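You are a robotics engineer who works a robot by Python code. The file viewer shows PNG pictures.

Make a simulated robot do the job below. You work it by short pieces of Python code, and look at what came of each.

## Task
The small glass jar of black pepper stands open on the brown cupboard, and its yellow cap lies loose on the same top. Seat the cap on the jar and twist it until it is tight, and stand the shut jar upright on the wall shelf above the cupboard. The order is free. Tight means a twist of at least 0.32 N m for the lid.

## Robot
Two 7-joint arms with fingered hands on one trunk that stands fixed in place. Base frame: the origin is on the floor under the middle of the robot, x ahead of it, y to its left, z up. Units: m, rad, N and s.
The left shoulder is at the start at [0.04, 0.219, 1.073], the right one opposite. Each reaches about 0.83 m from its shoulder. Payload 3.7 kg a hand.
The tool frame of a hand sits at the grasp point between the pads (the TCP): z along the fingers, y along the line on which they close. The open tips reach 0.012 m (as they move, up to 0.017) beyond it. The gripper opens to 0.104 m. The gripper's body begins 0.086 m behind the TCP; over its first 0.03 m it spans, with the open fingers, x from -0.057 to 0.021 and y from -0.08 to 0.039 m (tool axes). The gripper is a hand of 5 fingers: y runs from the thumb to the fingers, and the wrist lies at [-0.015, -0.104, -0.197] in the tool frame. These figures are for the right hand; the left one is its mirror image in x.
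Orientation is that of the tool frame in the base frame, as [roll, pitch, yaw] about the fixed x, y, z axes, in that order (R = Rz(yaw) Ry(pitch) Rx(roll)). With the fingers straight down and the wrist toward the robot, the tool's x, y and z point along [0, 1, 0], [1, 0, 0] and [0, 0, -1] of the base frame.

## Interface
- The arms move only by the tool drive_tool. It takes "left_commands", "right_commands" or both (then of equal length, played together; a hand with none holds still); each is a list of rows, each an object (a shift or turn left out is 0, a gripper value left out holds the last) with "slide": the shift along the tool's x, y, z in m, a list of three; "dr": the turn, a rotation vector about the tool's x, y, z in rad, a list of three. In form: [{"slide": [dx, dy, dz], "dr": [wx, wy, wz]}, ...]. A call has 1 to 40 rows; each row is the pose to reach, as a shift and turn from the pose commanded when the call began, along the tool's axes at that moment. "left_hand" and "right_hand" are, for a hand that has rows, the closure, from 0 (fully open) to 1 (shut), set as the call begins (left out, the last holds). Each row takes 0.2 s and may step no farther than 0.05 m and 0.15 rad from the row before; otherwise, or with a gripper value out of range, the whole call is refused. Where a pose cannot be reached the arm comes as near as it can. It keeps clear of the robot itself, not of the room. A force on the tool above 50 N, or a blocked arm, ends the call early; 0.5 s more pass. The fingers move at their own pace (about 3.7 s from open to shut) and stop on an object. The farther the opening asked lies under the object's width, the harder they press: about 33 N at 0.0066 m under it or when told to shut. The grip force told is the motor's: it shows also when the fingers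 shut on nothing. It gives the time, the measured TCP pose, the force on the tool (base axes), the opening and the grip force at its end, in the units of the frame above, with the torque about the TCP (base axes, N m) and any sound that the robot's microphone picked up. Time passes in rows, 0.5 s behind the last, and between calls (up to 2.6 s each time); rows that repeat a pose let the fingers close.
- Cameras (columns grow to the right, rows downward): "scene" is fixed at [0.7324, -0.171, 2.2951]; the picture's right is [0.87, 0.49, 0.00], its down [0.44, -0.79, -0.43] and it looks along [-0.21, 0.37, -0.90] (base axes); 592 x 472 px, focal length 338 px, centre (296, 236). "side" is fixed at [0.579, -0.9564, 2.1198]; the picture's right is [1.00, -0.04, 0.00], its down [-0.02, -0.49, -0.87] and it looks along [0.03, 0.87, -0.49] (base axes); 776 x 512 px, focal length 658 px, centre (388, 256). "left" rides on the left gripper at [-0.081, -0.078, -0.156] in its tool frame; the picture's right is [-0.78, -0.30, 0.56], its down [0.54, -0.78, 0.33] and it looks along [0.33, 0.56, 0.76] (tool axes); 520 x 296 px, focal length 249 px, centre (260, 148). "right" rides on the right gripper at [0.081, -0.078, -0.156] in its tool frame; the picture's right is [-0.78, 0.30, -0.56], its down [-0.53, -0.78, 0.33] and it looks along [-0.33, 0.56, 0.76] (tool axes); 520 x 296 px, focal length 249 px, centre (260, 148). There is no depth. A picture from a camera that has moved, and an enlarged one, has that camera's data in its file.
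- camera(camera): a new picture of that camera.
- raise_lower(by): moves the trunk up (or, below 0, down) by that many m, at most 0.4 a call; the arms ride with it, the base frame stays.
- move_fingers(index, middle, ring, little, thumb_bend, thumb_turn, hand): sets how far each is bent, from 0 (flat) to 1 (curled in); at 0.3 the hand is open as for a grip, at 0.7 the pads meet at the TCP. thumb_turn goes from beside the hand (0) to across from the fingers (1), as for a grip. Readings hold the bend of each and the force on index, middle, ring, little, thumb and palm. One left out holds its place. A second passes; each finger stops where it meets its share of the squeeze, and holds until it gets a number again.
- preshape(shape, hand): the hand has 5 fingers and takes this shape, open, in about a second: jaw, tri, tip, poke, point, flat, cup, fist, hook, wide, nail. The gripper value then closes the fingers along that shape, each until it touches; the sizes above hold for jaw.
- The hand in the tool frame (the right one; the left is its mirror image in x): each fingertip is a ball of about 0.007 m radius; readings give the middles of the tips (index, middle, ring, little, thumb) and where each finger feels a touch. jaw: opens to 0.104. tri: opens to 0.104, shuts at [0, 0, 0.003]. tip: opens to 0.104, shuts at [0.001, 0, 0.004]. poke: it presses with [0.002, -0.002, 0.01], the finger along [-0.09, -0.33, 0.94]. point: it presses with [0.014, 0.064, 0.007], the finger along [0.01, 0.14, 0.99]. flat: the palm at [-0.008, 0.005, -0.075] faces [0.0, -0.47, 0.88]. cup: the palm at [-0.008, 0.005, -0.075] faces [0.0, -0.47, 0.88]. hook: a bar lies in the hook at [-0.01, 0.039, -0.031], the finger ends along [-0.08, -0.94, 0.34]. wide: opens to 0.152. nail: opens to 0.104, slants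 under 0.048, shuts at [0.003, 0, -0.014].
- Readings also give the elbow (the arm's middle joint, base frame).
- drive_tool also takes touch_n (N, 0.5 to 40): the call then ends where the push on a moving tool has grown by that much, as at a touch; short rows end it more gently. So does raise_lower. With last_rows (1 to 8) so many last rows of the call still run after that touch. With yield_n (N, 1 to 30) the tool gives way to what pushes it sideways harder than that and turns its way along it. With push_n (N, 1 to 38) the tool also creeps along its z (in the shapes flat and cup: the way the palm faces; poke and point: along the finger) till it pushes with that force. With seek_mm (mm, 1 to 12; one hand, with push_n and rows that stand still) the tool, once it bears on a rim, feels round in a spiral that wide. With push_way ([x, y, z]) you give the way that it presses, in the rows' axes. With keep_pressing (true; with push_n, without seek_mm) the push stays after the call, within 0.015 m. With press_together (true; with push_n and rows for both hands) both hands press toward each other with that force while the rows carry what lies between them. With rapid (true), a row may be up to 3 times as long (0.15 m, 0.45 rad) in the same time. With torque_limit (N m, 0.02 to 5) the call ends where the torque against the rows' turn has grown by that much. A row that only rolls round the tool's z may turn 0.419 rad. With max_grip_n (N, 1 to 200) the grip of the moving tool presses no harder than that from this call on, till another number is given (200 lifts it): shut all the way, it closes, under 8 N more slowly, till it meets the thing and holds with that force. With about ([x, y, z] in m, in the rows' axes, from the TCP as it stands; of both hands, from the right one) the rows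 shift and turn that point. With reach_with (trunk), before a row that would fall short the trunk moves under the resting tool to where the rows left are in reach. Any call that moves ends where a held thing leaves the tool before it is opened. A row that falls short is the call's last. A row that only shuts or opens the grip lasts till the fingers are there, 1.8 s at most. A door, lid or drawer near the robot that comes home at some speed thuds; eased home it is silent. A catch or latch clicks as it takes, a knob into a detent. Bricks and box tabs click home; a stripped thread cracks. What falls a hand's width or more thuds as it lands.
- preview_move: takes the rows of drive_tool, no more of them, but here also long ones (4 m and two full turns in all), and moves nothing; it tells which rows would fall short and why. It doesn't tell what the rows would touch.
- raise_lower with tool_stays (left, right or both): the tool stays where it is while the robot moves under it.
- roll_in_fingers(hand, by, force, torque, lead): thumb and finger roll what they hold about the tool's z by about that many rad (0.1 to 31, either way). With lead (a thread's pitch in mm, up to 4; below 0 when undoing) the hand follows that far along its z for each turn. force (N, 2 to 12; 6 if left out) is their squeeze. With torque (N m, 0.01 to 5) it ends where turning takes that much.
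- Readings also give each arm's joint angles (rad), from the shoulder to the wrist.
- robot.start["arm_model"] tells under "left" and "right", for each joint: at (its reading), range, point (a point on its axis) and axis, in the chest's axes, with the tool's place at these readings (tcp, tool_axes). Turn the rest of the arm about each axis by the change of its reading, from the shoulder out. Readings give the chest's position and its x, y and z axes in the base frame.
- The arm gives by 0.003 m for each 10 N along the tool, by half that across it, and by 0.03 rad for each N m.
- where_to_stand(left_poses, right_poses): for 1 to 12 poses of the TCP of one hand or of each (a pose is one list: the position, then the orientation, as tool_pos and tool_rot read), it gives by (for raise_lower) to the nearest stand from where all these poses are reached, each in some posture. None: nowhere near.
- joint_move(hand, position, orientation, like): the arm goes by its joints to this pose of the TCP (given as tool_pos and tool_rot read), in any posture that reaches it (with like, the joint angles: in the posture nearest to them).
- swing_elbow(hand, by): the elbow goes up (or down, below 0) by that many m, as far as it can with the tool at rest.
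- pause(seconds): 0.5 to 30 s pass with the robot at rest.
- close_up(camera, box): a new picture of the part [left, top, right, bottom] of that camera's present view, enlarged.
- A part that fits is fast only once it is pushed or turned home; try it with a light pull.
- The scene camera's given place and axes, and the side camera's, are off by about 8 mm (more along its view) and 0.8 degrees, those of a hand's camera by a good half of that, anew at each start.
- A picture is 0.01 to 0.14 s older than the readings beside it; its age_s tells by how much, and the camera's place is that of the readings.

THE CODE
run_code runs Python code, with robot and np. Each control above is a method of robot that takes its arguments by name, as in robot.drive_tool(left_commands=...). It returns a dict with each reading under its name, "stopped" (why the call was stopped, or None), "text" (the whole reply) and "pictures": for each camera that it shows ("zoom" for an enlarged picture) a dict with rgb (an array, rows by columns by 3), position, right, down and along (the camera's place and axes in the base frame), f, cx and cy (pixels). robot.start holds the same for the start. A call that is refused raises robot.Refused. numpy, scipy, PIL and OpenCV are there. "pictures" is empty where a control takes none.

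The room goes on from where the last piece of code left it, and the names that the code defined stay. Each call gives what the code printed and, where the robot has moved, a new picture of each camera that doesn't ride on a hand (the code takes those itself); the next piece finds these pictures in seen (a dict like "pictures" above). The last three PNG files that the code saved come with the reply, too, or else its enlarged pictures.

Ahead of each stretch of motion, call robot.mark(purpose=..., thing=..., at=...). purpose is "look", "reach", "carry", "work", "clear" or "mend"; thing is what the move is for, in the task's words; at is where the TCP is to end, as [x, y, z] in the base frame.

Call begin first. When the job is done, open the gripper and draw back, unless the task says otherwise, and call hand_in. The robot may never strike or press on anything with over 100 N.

Request:
begin()

```text
The code runs in /workdir/runs/start0.
time: 0.0
left_tool_pos: [0.4915, 0.2198, 1.3756]
left_tool_rot: [-3.14, 0.002, 1.573]
left_wrist_force: [-0.3, -0.1, -0.2]
left_torque: [-0.03, 0.02, -0.02]
left_grip_width: 0.1035
left_finger_force: 0.2
left_shape: jaw
left_bend: [0.3, 0.3, 0.3, 0.3, 0.3, 0.97]
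left_finger forces: [0.1, 0.0, 0.0, 0.0, 0.0, 0.1]
left_fingertips: [[-0.006, 0.0583, 0.0028], [0.0109, 0.0591, 0.0047], [0.0281, 0.06, 0.0003], [0.0432, 0.0576, -0.0189], [0.0004, -0.0591, 0.0018]]
left_joint angles: [2.463, 0.159, -1.042, 0.319, 1.096, -1.974, 0.131]
left_elbow: [0.2318, 0.2522, 1.3245]
right_tool_pos: [0.4756, -0.108, 1.3762]
right_tool_rot: [3.141, 0.0, 1.569]
right_wrist_force: [0.0, -0.4, 0.0]
right_torque: [0.0, -0.01, 0.0]
right_grip_width: 0.1037
right_finger_force: 0.1
right_shape: jaw
right_bend: [0.3, 0.3, 0.3, 0.3, 0.3, 0.97]
right_finger forces: [0.0, 0.1, 0.1, 0.1, 0.0, 0.0]
right_fingertips: [[0.0064, 0.0579, 0.0029], [-0.0114, 0.0591, 0.0034], [-0.0279, 0.0592, 0.0005], [-0.0432, 0.0574, -0.0191], [-0.0003, -0.0589, 0.0021]]
right_joint angles: [2.557, -0.003, -1.559, 0.323, -1.47, 1.895, -2.796]
right_elbow: [0.2134, -0.1998, 1.3383]
trunk travel left (down, up): [-0.31, 0.161]
chest position: [0.002, 0.0004, 1.0712]
chest axes: [[1.0, 0.0, -0.0015], [0.0, 1.0, -0.0005], [0.0015, 0.0005, 1.0]]
at 0 s; pictures: scene, side
```

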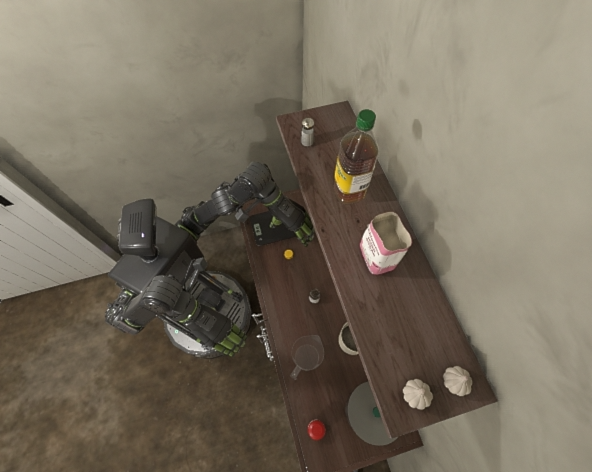

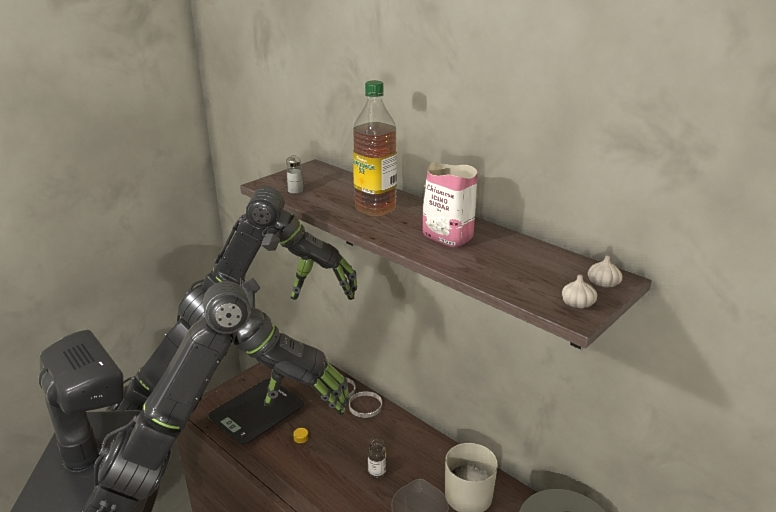

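```python
from PIL import Image
import json
print(robot.start.keys())
print(robot.start['arm_model'])
for k,p in robot.start['pictures'].items():
    print(k,{a:b for a,b in p.items() if a!='rgb'})
z1=robot.close_up(camera='side',box=[270,400,410,500])
z2=robot.close_up(camera='scene',box=[260,230,350,320])
print(z1['text'])
print({a:b for a,b in z1['pictures']['zoom'].items() if a!='rgb'})
```

```text
dict_keys(['stopped', 'text', 'time', 'left_tool_pos', 'left_tool_rot', 'left_wrist_force', 'left_torque', 'left_grip_width', 'left_finger_force', 'left_shape', 'left_bend', 'left_finger forces', 'left_fingertips', 'left_joint angles', 'left_elbow', 'right_tool_pos', 'right_tool_rot', 'right_wrist_force', 'right_torque', 'right_grip_width', 'right_finger_force', 'right_shape', 'right_bend', 'right_finger forces', 'right_fingertips', 'right_joint angles', 'right_elbow', 'trunk travel left (down, up)', 'chest position', 'chest axes', 'pictures', 'arm_model'])
{'left': {'at': [2.46179, 0.15813, -1.04231, 0.31905, 1.09659, -1.97309, 0.13038], 'range': [[-1.15192, 2.96706], [-0.40143, 2.56563], [-2.56563, 2.56563], [0.03491, 2.51327], [-2.86234, 2.86234], [-2.00713, 2.00713], [-3.00197, 3.00197]], 'point': [[0.0384, 0.1501, 0.0007], [0.0384, 0.2186, 0.0008], [0.0973, 0.2336, 0.0739], [0.2287, 0.2514, 0.2531], [0.2846, 0.2575, 0.3308], [0.3825, 0.2339, 0.5025], [0.4157, 0.2339, 0.4586]], 'axis': [[0.0, -1.0, -0.0005], [-0.7787, -0.0003, 0.6274], [-0.6196, -0.1571, -0.769], [0.7223, -0.4977, -0.4802], [-0.4919, 0.1184, -0.8625], [-0.1028, -0.9917, -0.0775], [-0.6029, 0.0001, 0.7978]], 'slides': [False, False, False, False, False, False, False], 'tcp': [0.4872, 0.2188, 0.3054], 'tool_axes': [[-0.001, 1.0, -0.0009], [1.0, 0.001, 0.0014], [0.0014, -0.0009, -1.0]]}, 'right': {'at':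 [2.55708, -0.00332, -1.55893, 0.32219, -1.46904, 1.89613, -2.79549], 'range': [[-1.15192, 2.96706], [-0.40143, 2.56563], [-2.56563, 2.56563], [0.03491, 2.51327], [-2.86234, 2.86234], [-2.00713, 2.00713], [-3.00197, 3.00197]], 'point': [[0.0384, -0.1512, 0.0006], [0.0384, -0.2197, 0.0005], [0.0907, -0.2194, 0.08], [0.2127, -0.1988, 0.2654], [0.265, -0.1878, 0.345], [0.3682, -0.1242, 0.5029], [0.4014, -0.1242, 0.4591]], 'axis': [[0.0, -1.0, -0.0005], [0.8349, 0.0003, -0.5505], [0.5505, 0.0029, 0.8349], [-0.8348, -0.0122, 0.5504], [0.5184, 0.3193, 0.7933], [-0.2692, 0.9414, -0.203], [0.6033, 0.0006, -0.7975]], 'slides': [False, False, False, False, False, False, False], 'tcp': [0.4731, -0.109, 0.3059], 'tool_axes': [[0.0014, 1.0, 0.0018], [1.0, -0.0014, 0.0019], [0.0019, 0.0018, -1.0]]}}
scene {'position': array([ 0.7324, -0.171 ,  2.2951]), 'right': array([0.8731, 0.4876, 0.    ]), 'down': array([ 0.4406, -0.789 , -0.4282]), 'along': array([-0.2088,  0.3739, -0.9037]), 'f': 337.5, 'cx': 296.0, 'cy': 236.0, 'age_s': 0.099}
right {'position': array([ 0.3998, -0.0277,  1.532 ]), 'right': array([ 0.2959, -0.7772,  0.5553]), 'down': array([-0.7777, -0.5336, -0.3324]), 'along': array([ 0.5547, -0.3335, -0.7624]), 'f': 249.4, 'cx': 260.0, 'cy': 148.0, 'age_s': 0.101}
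left {'position': array([0.4147, 0.1376, 1.5317]), 'right': array([-0.297 , -0.7766, -0.5556]), 'down': array([-0.7779,  0.5342, -0.3309]), 'along': array([ 0.5537,  0.3339, -0.7628]), 'f': 249.4, 'cx': 260.0, 'cy': 148.0, 'age_s': 0.121}
side {'position': array([ 0.579 , -0.9564,  2.1198]), 'right': array([ 0.9993, -0.0364,  0.    ]), 'down': array([-0.0178, -0.4879, -0.8727]), 'along': array([ 0.0318,  0.8721, -0.4882]), 'f': 658.0, 'cx': 388.0, 'cy': 256.0, 'age_s': 0.093}
5.12 times; it has an f, cx and cy of its own
{'position': array([ 0.579 , -0.9564,  2.1198]), 'right': array([ 0.9993, -0.0364,  0.    ]), 'down': array([-0.0178, -0.4879, -0.8727]), 'along': array([ 0.0318,  0.8721, -0.4882]), 'f': 3368.9, 'cx': 633.8, 'cy': -737.3, 'age_s': 0.093}
at 0 s; pictures: 002_zoom.png, 003_zoom.png
```

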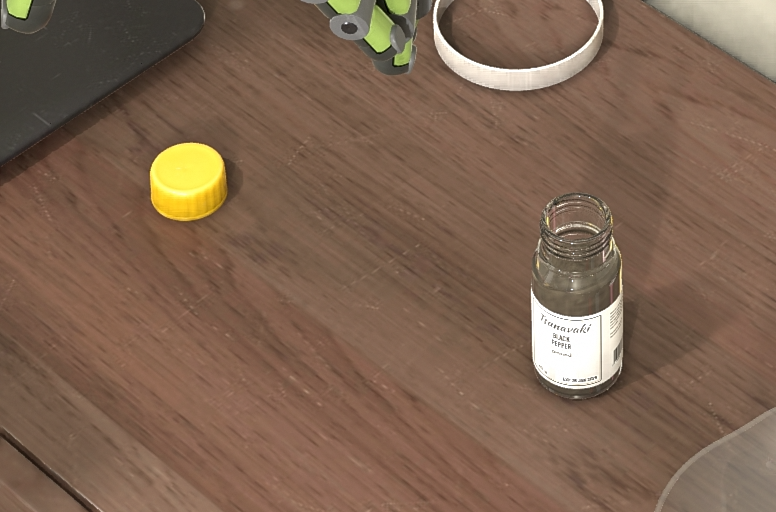

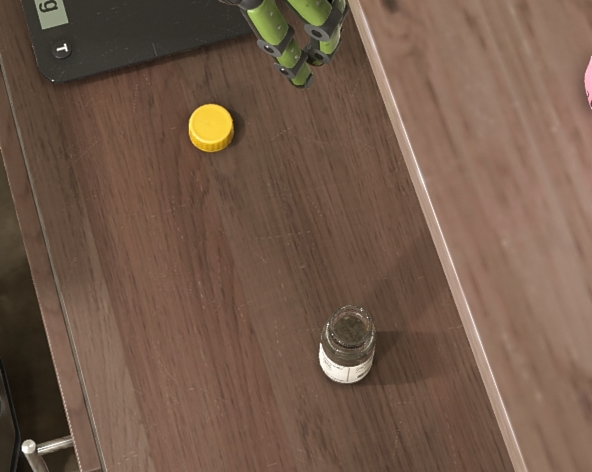

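```python
def ray(p,u,v):
    d=p['along']+p['right']*(u-p['cx'])/p['f']+p['down']*(v-p['cy'])/p['f']
    return np.array(p['position']),d/np.linalg.norm(d)
def tri(*rs):
    A=np.zeros((3,3));b=np.zeros(3)
    for o,d in rs:
        M=np.eye(3)-np.outer(d,d);A+=M;b+=M@o
    x=np.linalg.solve(A,b)
    return x,[round(float(np.linalg.norm(np.cross(x-o,d))),4) for o,d in rs]
def atz(p,u,v,z):
    o,d=ray(p,u,v);return o+d*(z-o[2])/d[2]
def proj(p,x):
    q=np.array(x)-p['position'];z=q@p['along']
    return np.array([p['cx']+p['f']*(q@p['right'])/z,p['cy']+p['f']*(q@p['down'])/z])
np.set_printoptions(precision=4,suppress=True)
a=z1['pictures']['zoom'];b=z2['pictures']['zoom']
print('cap top',tri(ray(a,188,166),ray(b,211,123)))
print('jar top',tri(ray(a,577,214),ray(b,352,324)))
L=robot.camera(camera='left')['pictures']['left'];Rr=robot.camera(camera='right')['pictures']['right']
Image.fromarray(L['rgb']).resize((1040,592)).save('l.png');Image.fromarray(Rr['rgb']).resize((1040,592)).save('r.png')
z3=robot.close_up(camera='scene',box=[230,190,430,472])
Image.fromarray(z3['pictures']['zoom']['rgb']).save('z3.png')
```

```text
cap top (array([0.4079, 0.326 , 0.8748]), [0.0103, 0.0103])
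jar top (array([0.6051, 0.2043, 0.9568]), [0.0105, 0.0105])
at 0 s; pictures: l.png, r.png, z3.png
```

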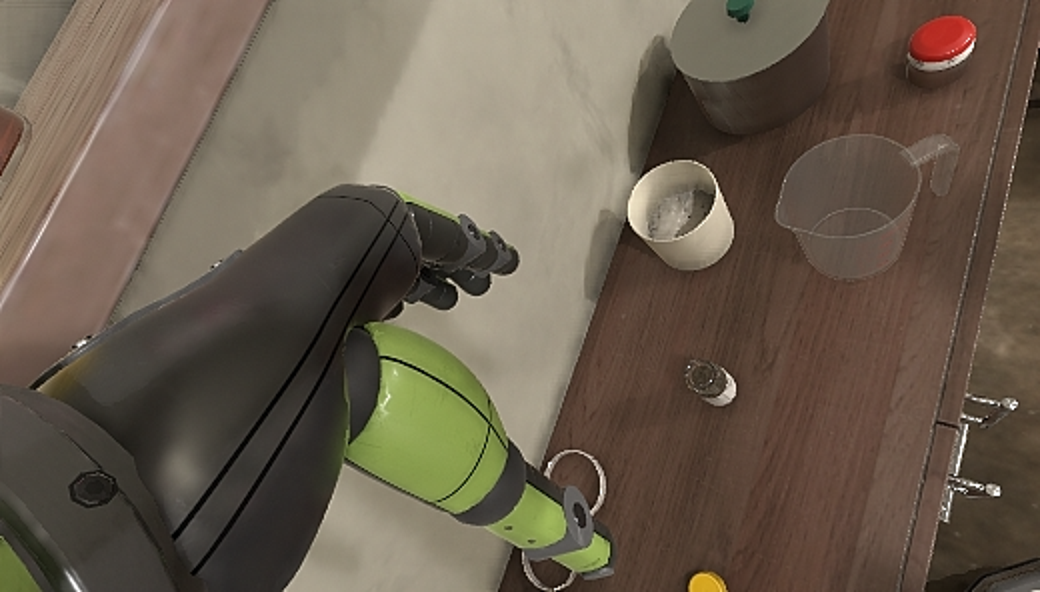

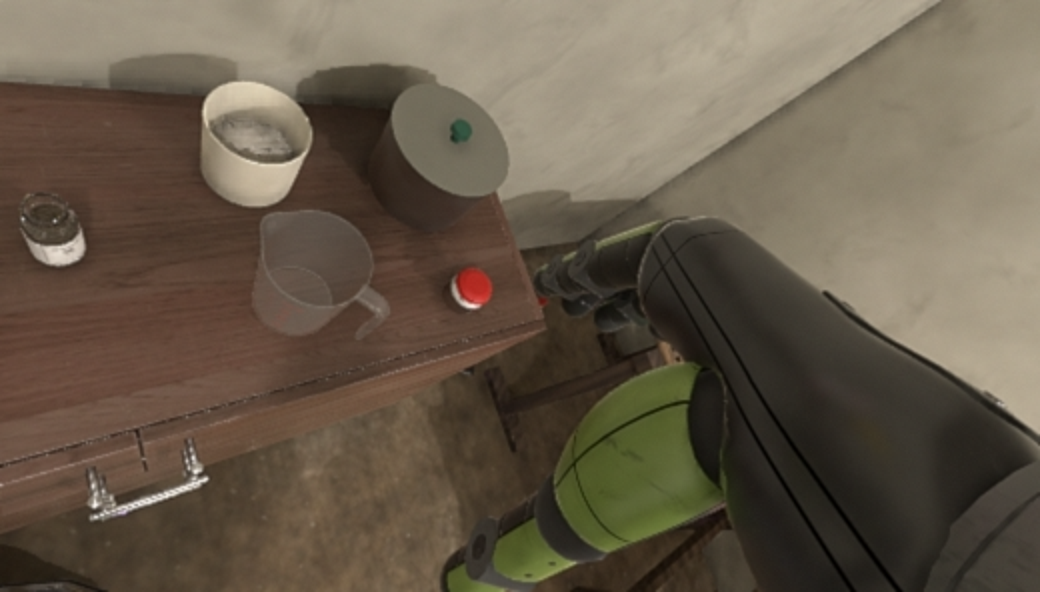

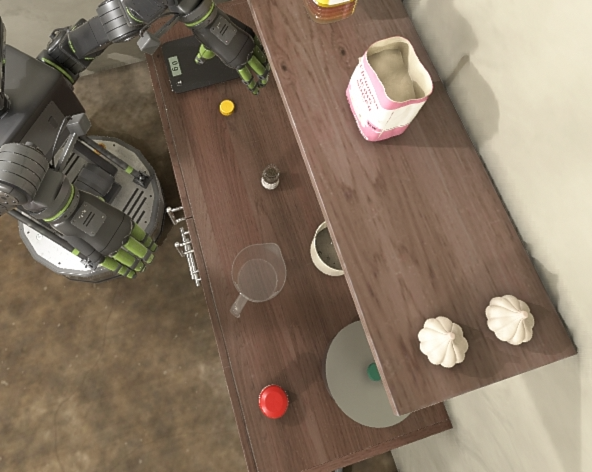

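```python
from PIL import ImageDraw
Z={}
def zoom(name,cam,cx,cy,w=None):
    W,H={'scene':(592,472),'side':(776,512),'left':(520,296),'right':(520,296)}[cam]
    if w is None:w=W/6
    h=w*H/W
    l=min(max(cx-w/2,0),W-w);t=min(max(cy-h/2,0),H-h)
    p=robot.close_up(camera=cam,box=[int(round(l)),int(round(t)),int(round(l+w)),int(round(t+h))])['pictures']['zoom']
    p['cam']=cam;Z[name]=p;return p
def sheet(names,fn,cols=2):
    ims=[Image.fromarray(Z[n]['rgb']) for n in names]
    w=max(i.width for i in ims);h=max(i.height for i in ims)
    rows=(len(ims)+cols-1)//cols
    S=Image.new('RGB',(w*cols,h*rows))
    for k,(n,i) in enumerate(zip(names,ims)):
        off=((k%cols)*w,(k//cols)*h);S.paste(i,off);Z[n]['off']=off
        ImageDraw.Draw(S).text((off[0]+3,off[1]+3),n,fill=(0,255,255))
    S.save(fn);print(fn,S.size)
zoom('Ljar','left',355,190);zoom('Lcap','left',353,285);zoom('Lred','left',470,25);zoom('Lknob','left',370,10);zoom('Lfing','left',235,135);zoom('Lthumb','left',290,262,130)
sheet(['Ljar','Lcap','Lred','Lknob','Lfing','Lthumb'],'a.png')
zoom('Rjar','right',28,115);zoom('Rred','right',250,147);zoom('Rknob','right',230,66);zoom('Rfing','right',295,140);zoom('Rpot','right',128,65);zoom('Rhandle','right',75,238)
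sheet(['Rjar','Rred','Rknob','Rfing','Rpot','Rhandle'],'b.png')
zoom('Slf','scene',298,228);zoom('Srf','scene',235,340);zoom('Sred','scene',347,425);zoom('Sgar','scene',450,395,130)
sheet(['Slf','Srf','Sred','Sgar'],'c.png')
```

```text
a.png (1040, 888)
b.png (1040, 888)
c.png (1184, 944)
at 0 s; pictures: a.png, b.png, c.png
```

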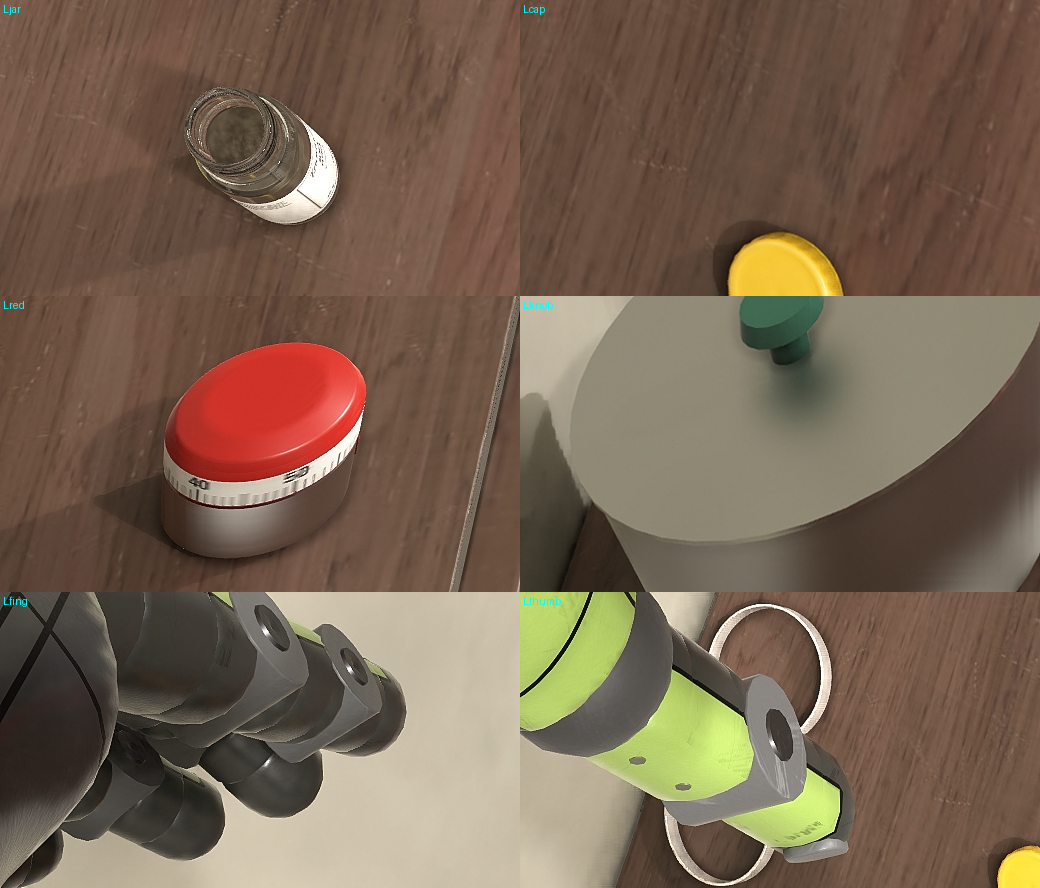

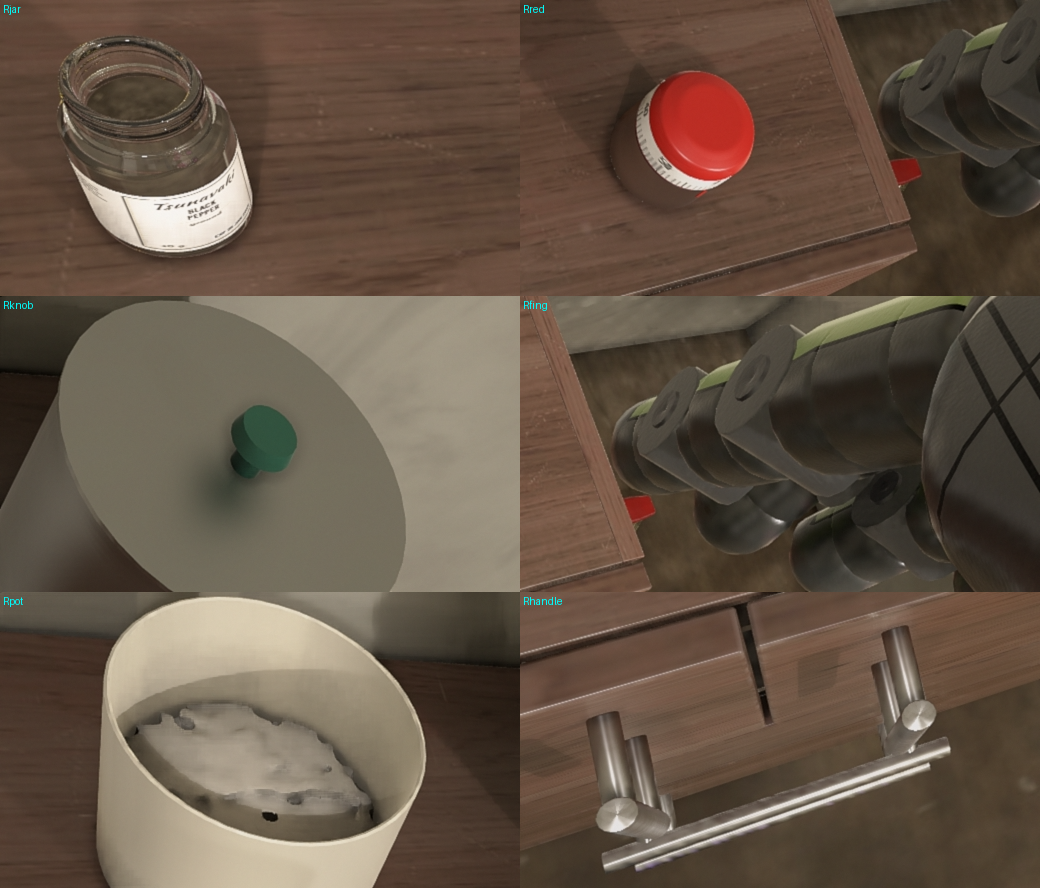

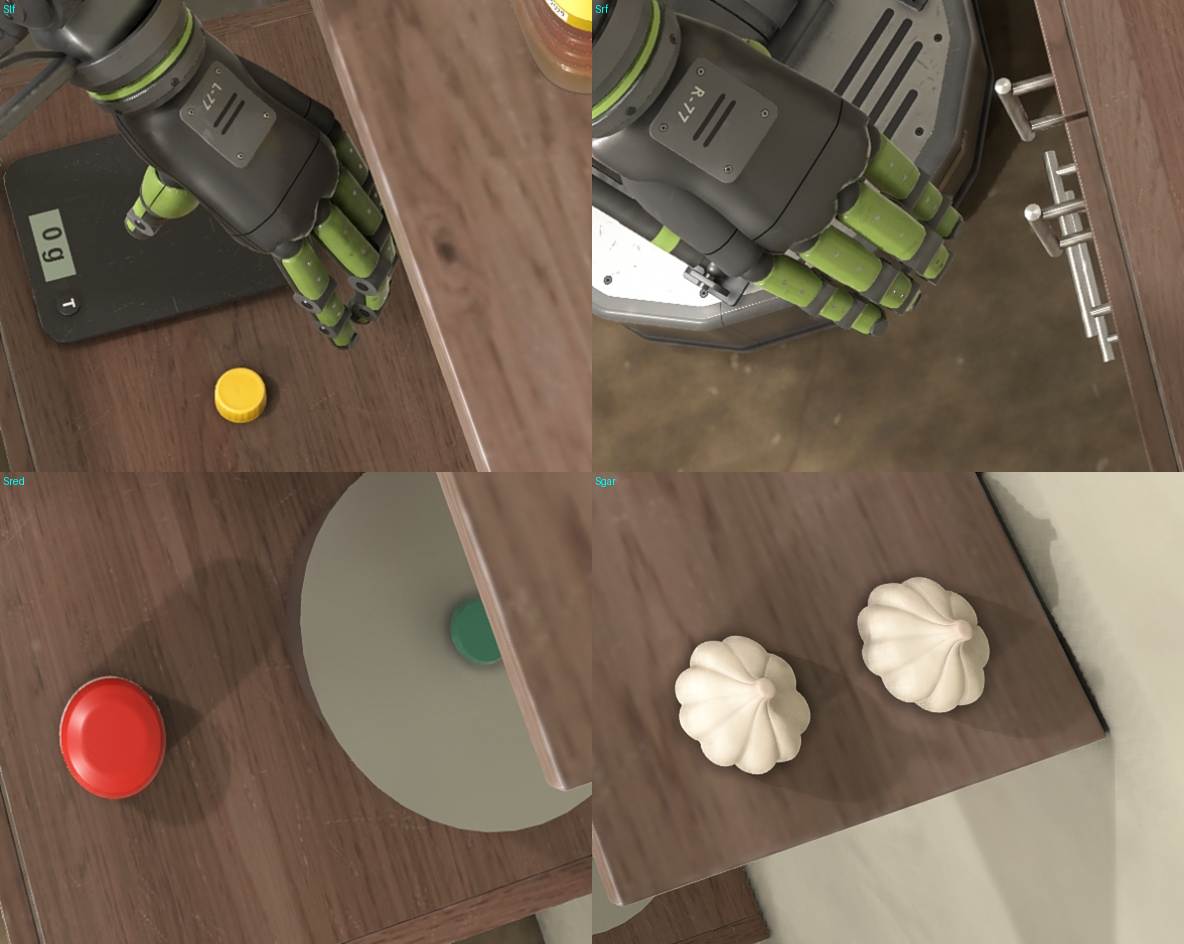

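```python
zoom('Dlf','side',325,275);zoom('Drf','side',315,390);zoom('Dgar','side',600,300,150);zoom('Dsalt','side',290,180);zoom('Dpot','side',460,470);zoom('Dbot','side',375,100)
sheet(['Dlf','Drf','Dgar','Dsalt'],'a.png')
zoom('Ssalt','scene',327,130,120);zoom('Lpot','left',340,103);zoom('Lhandle','left',480,225,120)
sheet(['Dpot','Dbot','Ssalt','Lpot','Lhandle'],'b.png')
```

```text
a.png (1552, 1024)
b.png (1552, 1536)
at 0 s; pictures: a.png, b.png
```

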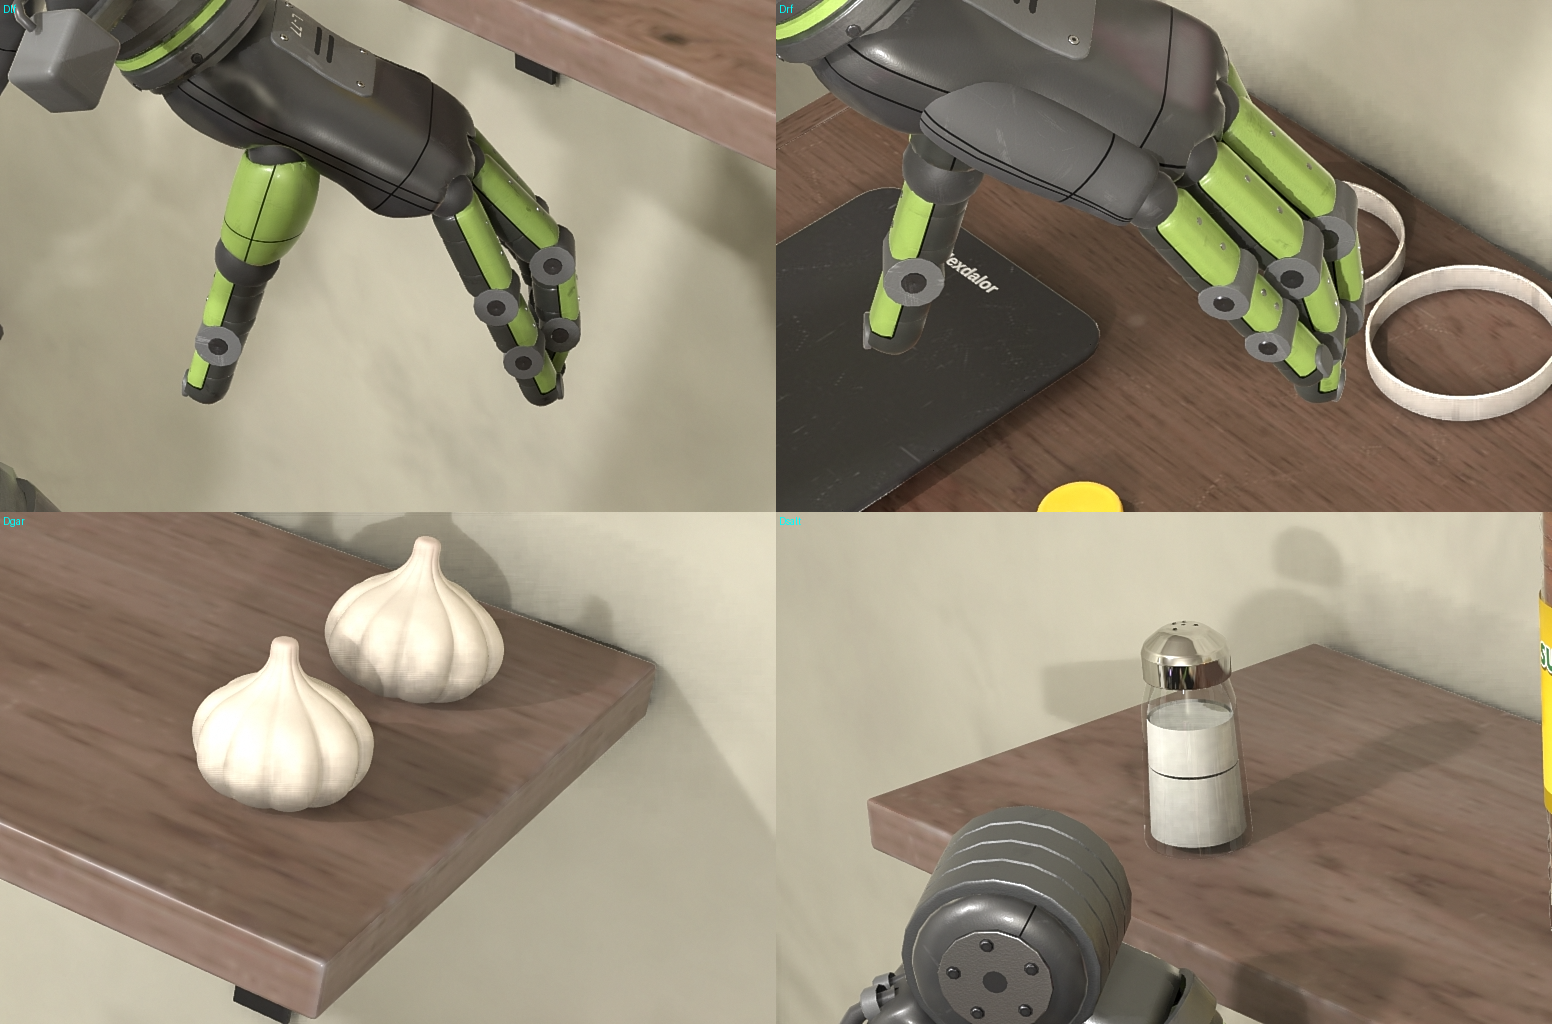

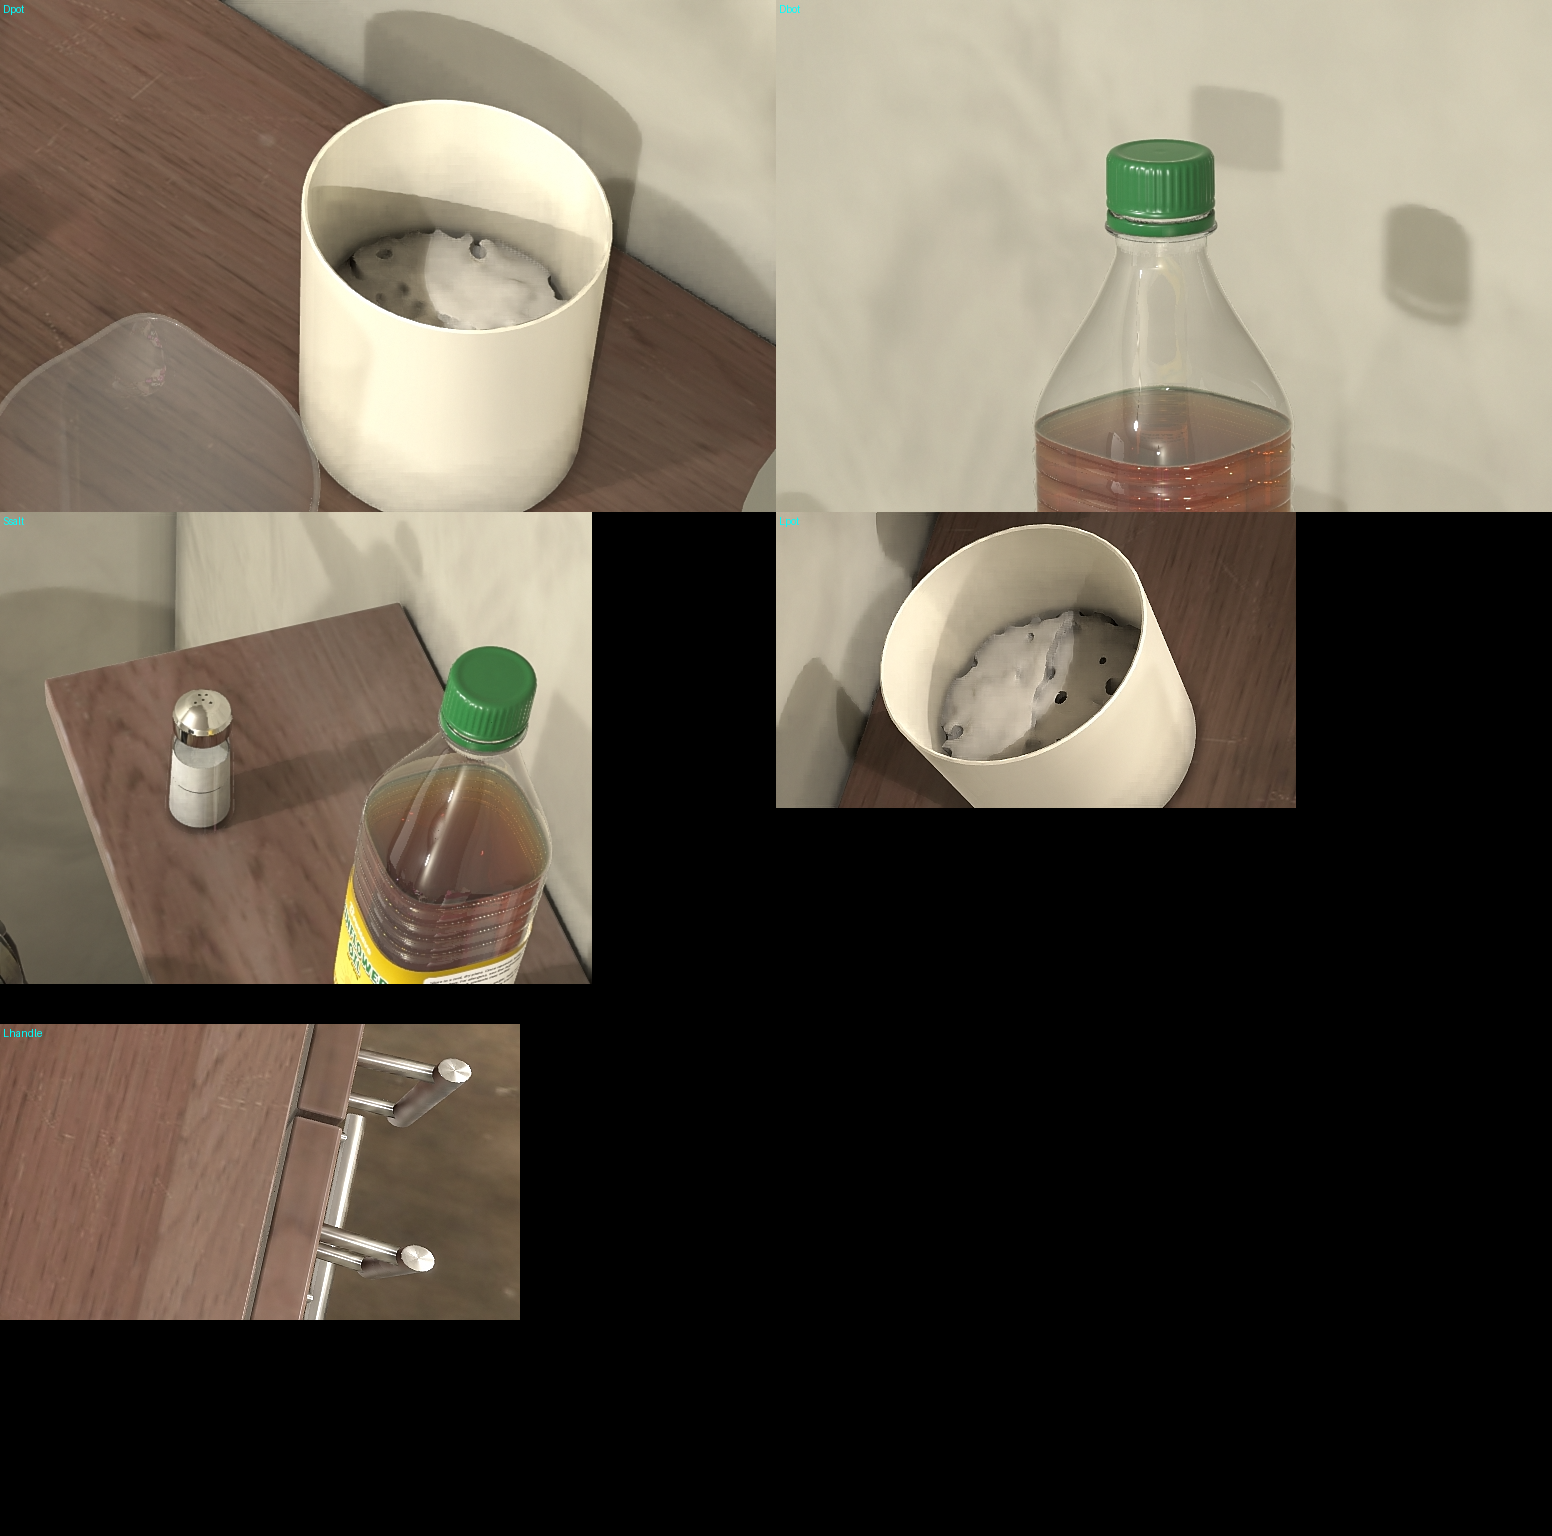

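```python
from scipy.spatial.transform import Rotation as Ro
from scipy.optimize import least_squares
a['cam']='side';a['off']=(0,0);b['cam']='scene';b['off']=(0,0);Z['z1']=a;Z['z2']=b
S0=robot.start
def pose(r,h): return np.array(r[h+'_tool_pos']),Ro.from_euler('xyz',r[h+'_tool_rot']).as_matrix()
OBS={
'cap':[('z1',188,166),('z2',211,123),('Slf',241,390),('Lcap',780,280,3)],
'jar':[('z1',577,214),('z2',352,324),('Ljar',226,128),('Rjar',131,79)],
'red':[('Lred',265,400),('Rred',706,119),('Sred',112,741)],
'knob':[('Rknob',270,432),('Sred',484,631,3)],
'knobb':[('Lknob',790,351),('Rknob',245,463)],
'hA':[('Rhandle',616,815),('Srf',1003,88),('Lhandle',418,1258)],
'hB':[('Rhandle',919,716),('Srf',1033,213),('Lhandle',455,1071)],
'g1':[('Sgar',765,688),('Dgar',285,640)],'g2':[('Sgar',962,630),('Dgar',427,540)],
'sFR':[('Sgar',622,905),('Dgar',325,964)],'sBR':[('Sgar',1106,736),('Dgar',655,664)],
'sFL':[('Ssalt',46,681),('Dsalt',868,800)],'sBL':[('Ssalt',400,603),('Dsalt',1315,644)],
'salt':[('Ssalt',204,698),('Dsalt',1185,625)],'bot':[('Ssalt',493,677),('Dbot',1160,150)],
'ph1':[('Rpot',270,817),('Lpot',1061,697)],'ph2':[('Rpot',184,723),('Lpot',955,733),('Dpot',478,252)],
'sc1':[('Slf',240,156),('Dlf',360,87)],'sc2':[('Slf',266,115),('Dlf',363,51)],'sc3':[('Slf',193,111),('Dlf',284,37)],'sc4':[('Srf',728,169),('Drf',1074,40)],
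}
pl,Rl=pose(S0,'left');pr,Rr_=pose(S0,'right')
tipsR=np.array([[0.006,0.0585,0.003],[-0.011,0.059,0.004],[-0.028,0.0597,0.0003],[-0.043,0.0574,-0.019],[0,-0.059,0.002]]);tipsL=tipsR*[-1,1,1]
KN=[(pl+Rl@tipsL[4],[('Dlf',204,385,4),('Slf',141,224,4),('Lthumb',815,812,12)]),
(pl+Rl@tipsL[0],[('Dlf',541,387,4),('Slf',343,335,4),('Lfing',360,710,6)]),
(pl+Rl@tipsL[1],[('Lfing',277,772,6)]),(pl+Rl@tipsL[2],[('Lfing',180,817,6)]),
(pr+Rr_@tipsR[4],[('Drf',893,328,5)]),(pr+Rr_@tipsR[1],[('Rfing',741,509,6)]),(pr+Rr_@tipsR[0],[('Rfing',658,447,6)]),(pr+Rr_@tipsR[2],[('Rfing',836,554,6)])]
cams=['scene','side','left','right']
def corr(p,c=None):
    if c is None:c=CAL[p['cam']]
    M=np.array([p['right'],p['down'],p['along']]).T
    U,_,Vt=np.linalg.svd(M);M=U@Vt
    M2=M@Ro.from_rotvec(c[:3]).as_matrix()
    q=dict(p);q['position']=p['position']+M@c[3:];q['right'],q['down'],q['along']=M2.T
    return q
def uv(o): return np.array(o[1:3],float)-Z[o[0]]['off']
def BA():
    global CAL,PT
    names=list(OBS)
    x0=np.r_[np.zeros(24),np.concatenate([tri(*[ray(Z[o[0]],*uv(o)) for o in OBS[n]])[0] for n in names])]
    def res(x,verb=False):
        C={c:x[6*i:6*i+6] for i,c in enumerate(cams)};P={n:x[24+3*i:27+3*i] for i,n in enumerate(names)}
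        r=[];cache={}
        for c in cams:
            s=1 if c in('scene','side') else .55
            r+=list(C[c]/(s*np.array([.011,.011,.011,.007,.007,.012])))
        for n,X,os_ in [(n,P[n],OBS[n]) for n in names]+[('kn',X,o) for X,o in KN]:
            for o in os_:
                if o[0] not in cache: cache[o[0]]=corr(Z[o[0]],C[Z[o[0]]['cam']])
                e=proj(cache[o[0]],X)-uv(o);r+=list(e/(o[3] if len(o)>3 else 1.8))
                if verb and np.abs(e).max()>2.5:print(n,o[0],e.round(1))
        r+=[(P[k][2]-P['sFR'][2])/.001 for k in('sBR','sFL','sBL')]+[(P['hA'][2]-P['hB'][2])/.001]
        return np.array(r)
    s=least_squares(res,x0,loss='soft_l1',x_scale=0.01);res(s.x,True)
    CAL={c:s.x[6*i:6*i+6] for i,c in enumerate(cams)};PT={n:s.x[24+3*i:27+3*i] for i,n in enumerate(names)}
    sd=np.sqrt(np.diag(np.linalg.inv(s.jac.T@s.jac)))
    print(s.cost);[print(c,CAL[c]) for c in cams];[print(n,PT[n],sd[24+3*i:27+3*i]) for i,n in enumerate(names)]
BA()
```

```text
cap Lcap [0.2 4.6]
jar z1 [-1.3  2.6]
kn Dlf [ 3.1 -2.8]
kn Lthumb [-12.6 -22.5]
kn Lfing [1.5 2.8]
13.827803853727701
scene [ 0.0134 -0.0027  0.0112  0.0031 -0.001   0.0091]
side [ 0.0033  0.0061  0.0042 -0.0011  0.0009  0.0016]
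left [-0.001   0.0014  0.0003 -0.004   0.0039 -0.0001]
right [ 0.007  -0.0036  0.0049 -0.0027 -0.004  -0.001 ]
cap [0.4044 0.3461 0.8685] [0.002  0.0031 0.0044]
jar [0.6011 0.2223 0.9471] [0.0016 0.0019 0.0037]
red [ 0.833  -0.2153  0.903 ] [0.0031 0.0024 0.0049]
knob [ 0.9814 -0.0665  1.0096] [0.0037 0.0021 0.0045]
knobb [ 0.9853 -0.0666  0.9774] [0.007  0.0027 0.0073]
hA [0.3957 0.0412 0.7947] [0.0022 0.002  0.006 ]
hB [ 0.4621 -0.0257  0.7947] [0.0021 0.0019 0.006 ]
g1 [ 0.9366 -0.0321  1.5607] [0.0026 0.0028 0.0022]
g2 [1.0041 0.0311 1.5607] [0.0028 0.003  0.0023]
sFR [ 0.9253 -0.1348  1.5085] [0.0026 0.0026 0.0019]
sBR [1.0934 0.0327 1.5085] [0.0032 0.003  0.0021]
sFL [0.2913 0.5016 1.5086] [0.0019 0.0035 0.002 ]
sBL [0.4597 0.6696 1.5083] [0.002 0.004 0.002]
salt [0.4263 0.4563 1.5968] [0.0017 0.0037 0.0024]
bot [0.6079 0.3514 1.7866] [0.0018 0.0033 0.0027]
ph1 [0.8266 0.1341 0.8821] [0.0041 0.0022 0.0066]
ph2 [0.8394 0.1843 0.888 ] [0.0023 0.0023 0.0039]
sc1 [0.4919 0.2224 1.489 ] [0.0011 0.0024 0.0021]
sc2 [0.492  0.2461 1.4904] [0.0011 0.0025 0.0021]
sc3 [0.4675 0.2234 1.5081] [0.0011 0.0025 0.0022]
sc4 [ 0.477  -0.1327  1.4914] [0.0013 0.0022 0.002 ]
at 0 s; pictures: none, as the robot has not moved
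```

```python
def C(n): return corr(Z[n])
def overlay(p,circs,fn=None,sc=2,pts=()):
    im=Image.fromarray(p['rgb']);im=im.resize((im.width*sc,im.height*sc),Image.LANCZOS);d=ImageDraw.Draw(im)
    for cc in circs:
        c,r=cc[:2];M=cc[2] if len(cc)>2 else np.eye(3)
        for t in np.linspace(0,2*np.pi,48):
            u=proj(p,np.array(c)+r*M@np.array([np.cos(t),np.sin(t),0]))*sc
            d.ellipse([u[0]-1,u[1]-1,u[0]+1,u[1]+1],fill=(0,255,255))
    for x in pts:
        u=proj(p,x)*sc;d.ellipse([u[0]-3,u[1]-3,u[0]+3,u[1]+3],fill=(255,0,255))
    if fn: im.save(fn)
    return im
p=C('z1');J=PT['jar'];K=PT['cap']
dj=(J-p['position'])@p['along'];dk=(K-p['position'])@p['along']
print('jar body dia',90*(dj+.02)/p['f'],'neck',70*dj/p['f'],'cap',77*dk/p['f'])
for z in (0.84,0.845,0.85,0.855,0.86):
    print(z,proj(p,[J[0],J[1]-0.020,z]),proj(p,[K[0],K[1]-0.0198,z]))
P0={k:corr(dict(v,cam=k)) for k,v in S0['pictures'].items()}
zt=0.85
print('cupboard front',atz(C('Rred'),910-520,221,zt),atz(C('Lhandle'),345,1120-1024,zt-0.02),atz(P0['side'],186,425,zt))
print('jug base',atz(P0['right'],146,150,zt),atz(P0['left'],427,122,zt),'jug rim',tri(ray(P0['right'],159,129),ray(P0['left'],426,92),ray(P0['scene'],309,352)))
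print('jug spout',tri(ray(P0['right'],132,108),ray(P0['left'],389,110),ray(C('Dpot'),145,314)))
print('jug handle',tri(ray(P0['right'],192,155),ray(P0['left'],477,71),ray(P0['scene'],293,378)))
print('scale corners',[atz(C('Slf'),*u,zt+.015) for u in[(50,345),(2,160)]],atz(C('Drf'),1105-776,335,zt+.015))
print('ring',atz(P0['side'],366,405,zt+.005),'pot',tri(ray(C('Dpot'),457,215),ray(C('Rpot'),265,720-592)))
print('sugar',[atz(P0['side'],*u,1.5085) for u in [(423,236),(455,248),(473,238)]],[atz(P0['scene'],*u,1.5085) for u in [(361,250),(372,275),(392,270)]])
overlay(p,[(J,.0165),([J[0],J[1],zt],.021),([J[0],J[1],J[2]-.025],.0215),(K,.0195),([K[0],K[1],zt],.02)],'a.png')
```

```text
jar body dia 0.04322265397005973 neck 0.03320205384276897 cap 0.0396970360986026
0.84 [578.9178 409.7123] [189.6339 234.4068]
0.845 [578.8286 402.3844] [189.0042 227.2604]
0.85 [578.7392 395.0347] [188.3728 220.0938]
0.855 [578.6496 387.663 ] [187.7396 212.9072]
0.86 [578.5597 380.2693] [187.1046 205.7002]
cupboard front [ 0.8905 -0.3764  0.85  ] [0.4585 0.0316 0.83  ] [0.0876 0.4071 0.85  ]
jug base [ 0.6826 -0.0058  0.85  ] [ 0.682  -0.0077  0.85  ] jug rim (array([ 0.6849, -0.0076,  0.9914]), [0.0021, 0.0051, 0.0047])
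jug spout (array([0.6906, 0.0625, 0.9944]), [0.0009, 0.0005, 0.0008])
jug handle (array([ 0.6782, -0.1058,  0.9693]), [0.0047, 0.003, 0.0025])
scale corners [array([0.2563, 0.3109, 0.865 ]), array([0.1371, 0.4314, 0.865 ])] [0.407  0.4627 0.865 ]
ring [0.5771 0.4592 0.855 ] pot (array([0.8203, 0.1437, 0.9521]), [0.0002, 0.0002])
sugar [array([0.6998, 0.222 , 1.5085]), array([0.7576, 0.1682, 1.5085]), array([0.7993, 0.2087, 1.5085])] [array([0.7071, 0.2106, 1.5085]), array([0.7574, 0.1625, 1.5085]), array([0.7952, 0.1977, 1.5085])]
at 0 s; pictures: a.png
```

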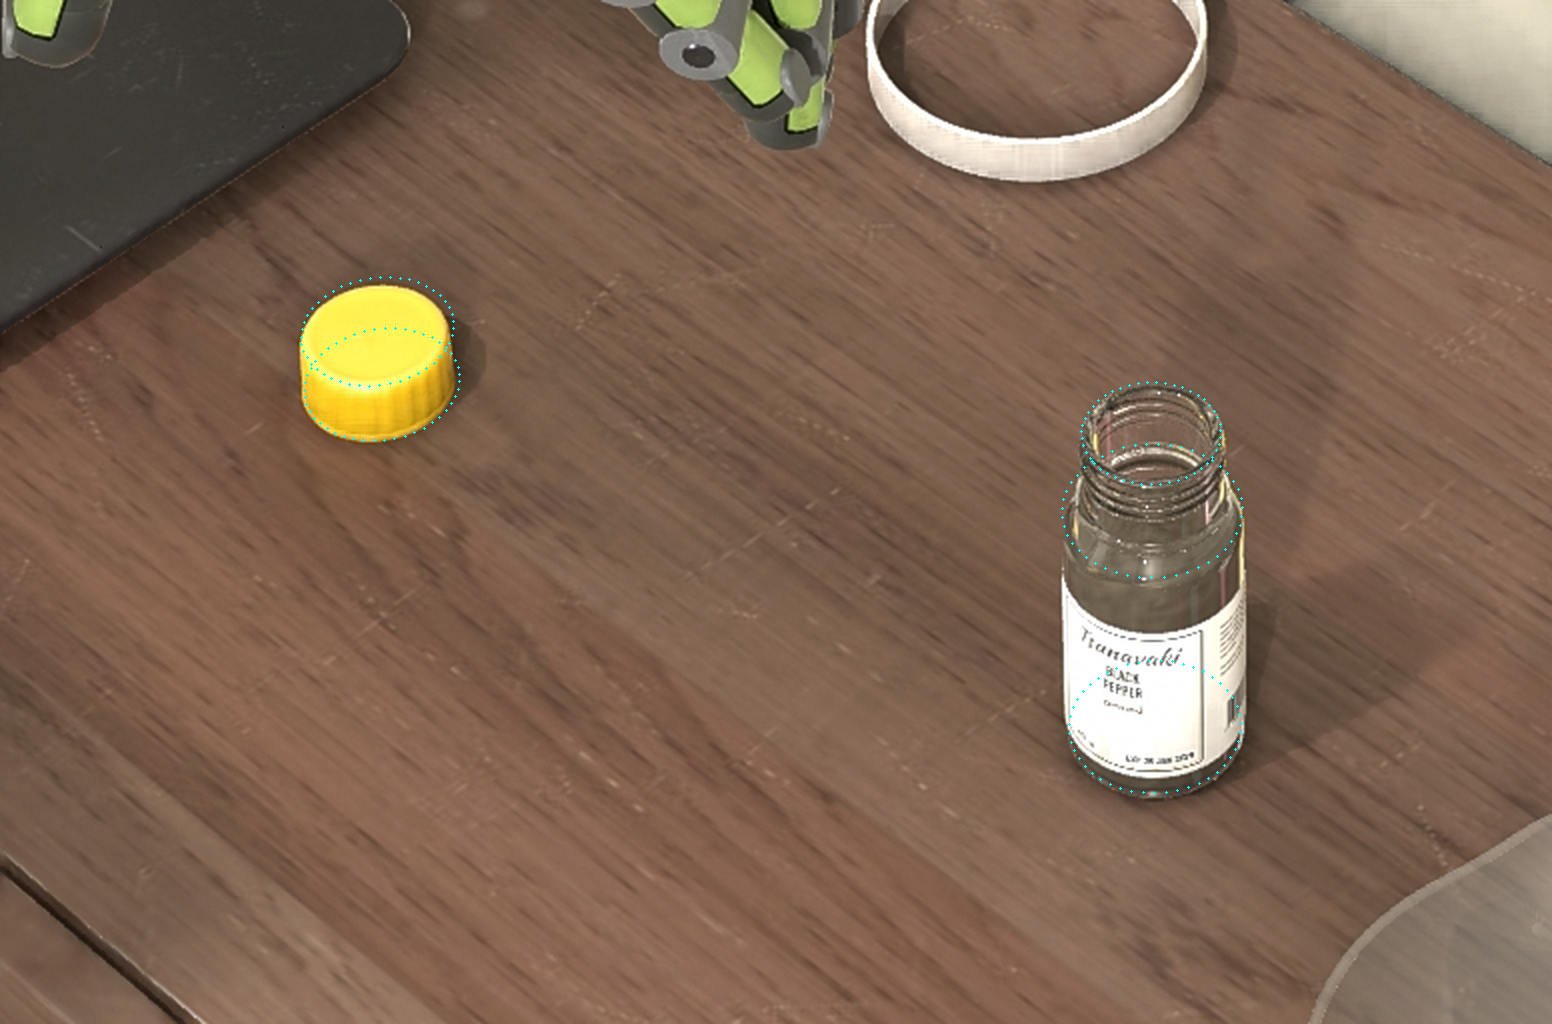

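```python
AM=S0['arm_model']
def fk(h,q,chest=np.array([0.002,0.0004,1.0712])):
    m=AM[h];R=np.eye(3);t=np.zeros(3);pts=[];ax=[]
    for i in range(7):
        p=np.array(m['point'][i]);w=np.array(m['axis'][i]);w=w/np.linalg.norm(w)
        pts.append(R@p+t+chest);ax.append(R@w)
        Ri=Ro.from_rotvec(w*(q[i]-m['at'][i])).as_matrix()
        t=t+R@(p-Ri@p);R=R@Ri
    T=np.array(m['tool_axes']).T
    return R@np.array(m['tcp'])+t+chest,R@T,np.array(pts),np.array(ax)
def ik(h,p,R,q0,cz=1.0712,w=0.002,elb=None):
    rg=np.array(AM[h]['range']);ch=np.array([0.002,0.0004,cz]);q0=np.clip(q0,rg[:,0]+.021,rg[:,1]-.021)
    def f(q):
        P,M,pts,_=fk(h,q,ch)
        return np.r_[P-p,0.3*Ro.from_matrix(M@R.T).as_rotvec(),w*(q-q0)]
    def jac(q):
        P,M,pts,ax=fk(h,q,ch)
        return np.vstack([np.cross(ax,P-pts).T,0.3*ax.T,w*np.eye(7)])
    s=least_squares(f,q0,jac,bounds=(rg[:,0]+.02,rg[:,1]-.02),max_nfev=60)
    return s.x,np.linalg.norm(s.fun[:6]),fk(h,s.x,ch)[2]
def Rdown(az):  # fingers straight down, tool y (wrist->fingers) at azimuth az deg
    a=np.radians(az);y=np.array([np.cos(a),np.sin(a),0]);z=np.array([0,0,-1.]);return np.array([np.cross(y,z),y,z]).T
def Rside(h,az,tilt):
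    a=np.radians(az);t=np.radians(tilt);z=np.array([np.cos(a)*np.cos(t),np.sin(a)*np.cos(t),-np.sin(t)])
    y=np.array([-np.sin(a),np.cos(a),0])*(1 if h=='left' else -1);return np.array([np.cross(y,z),y,z]).T
qR=np.array(S0['right_joint angles']);qL=np.array(S0['left_joint angles'])
for e in (0.04,0.3,0.6):
    q=qR.copy();q[3]=e;pts=fk('right',q)[2];print(e,np.linalg.norm(pts[5]-pts[1]))
rng=np.random.default_rng(0)
def sols(h,p,R,cz=1.0712,n=14):
    rg=np.array(AM[h]['range']);out=[]
    for i in range(n):
        q,e,pts=ik(h,p,R,rng.uniform(rg[:,0],rg[:,1])*.8,cz,w=0.0003)
        if e<.002: out.append((q,pts))
    return out
print('cap right')
for q,pts in sols('right',np.array([.404,.346,.868]),Rdown(60)): print(q.round(2),pts[3].round(2))
print('jar left')
for q,pts in sols('left',np.array([.601,.222,.905]),Rside('left',-45,20)): print(q.round(2),pts[3].round(2),pts[5].round(3))
print('shelf left')
n_=np.array([1,1,0])/2**.5;s_=np.array([-1,1,0])/2**.5
G=n_*.625+s_*-.075+[0,0,1.565];print(G)
for q,pts in sols('left',G,Rside('left',30,20),1.22): print(q.round(2),pts[3].round(2),pts[5].round(3))
```

```text
0.04 0.610672337866581
0.3 0.6091268176672242
0.6 0.5946008203903764
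cap right
jar left
[ 0.36 -0.05  0.25  1.95  0.32 -1.07  0.98] [0.17 0.21 0.78] [0.392 0.283 0.958]
[ 0.37 -0.09  0.29  1.95  0.31 -1.09  0.93] [0.17 0.2  0.78] [0.392 0.283 0.958]
[ 1.07  1.08 -1.34  1.95 -0.01 -0.75  2.79] [0.19 0.49 1.  ] [0.392 0.283 0.958]
[ 0.32  0.18  0.08  1.95 -2.82  0.99 -1.9 ] [0.16 0.28 0.78] [0.392 0.283 0.958]
[ 0.35 -0.01  0.22  1.95  0.32 -1.06  1.02] [0.17 0.22 0.78] [0.392 0.283 0.958]
[ 0.33  0.1   0.14  1.95  0.33 -1.02  1.15] [0.16 0.25 0.78] [0.392 0.283 0.958]
[ 0.67  0.97 -0.81  1.95  0.11 -0.76  2.42] [0.17 0.47 0.93] [0.392 0.283 0.958]
[ 0.32  0.35 -0.05  1.95  0.32 -0.94  1.46] [0.15 0.33 0.79] [0.392 0.283 0.958]
[ 0.33  0.46 -0.14  1.95 -2.84  0.9  -1.54] [0.15 0.36 0.81] [0.392 0.283 0.958]
shelf left
[0.495  0.3889 1.565 ]
[ 1.87  0.13 -0.25  1.21 -0.94 -1.99  1.53] [0.34 0.25 1.33] [0.382 0.203 1.618]
[ 1.86  0.07 -0.16  1.21 -1.05 -1.93  1.48] [0.34 0.24 1.33] [0.382 0.203 1.618]
[ 1.96 -0.38  0.59  1.21  1.38  1.44 -1.74] [0.31 0.11 1.35] [0.382 0.203 1.618]
[ 1.87  0.13 -0.25  1.21 -0.94 -1.99  1.53] [0.34 0.25 1.33] [0.382 0.203 1.618]
[ 1.87 -0.2   0.25  1.21  1.68  1.66 -1.75] [0.33 0.16 1.33] [0.382 0.203 1.618]
[ 1.95 -0.37  0.57  1.21  1.4   1.45 -1.74] [0.31 0.11 1.35] [0.382 0.203 1.618]
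[ 1.85 -0.05  0.02  1.21  1.91  1.82 -1.71] [0.34 0.2  1.33] [0.382 0.203 1.618]
[ 2.72  0.48 -2.12  1.21 -2.1   1.93 -0.58] [0.17 0.35 1.48] [0.382 0.203 1.618]
at 0 s; pictures: none, as the robot has not moved
```

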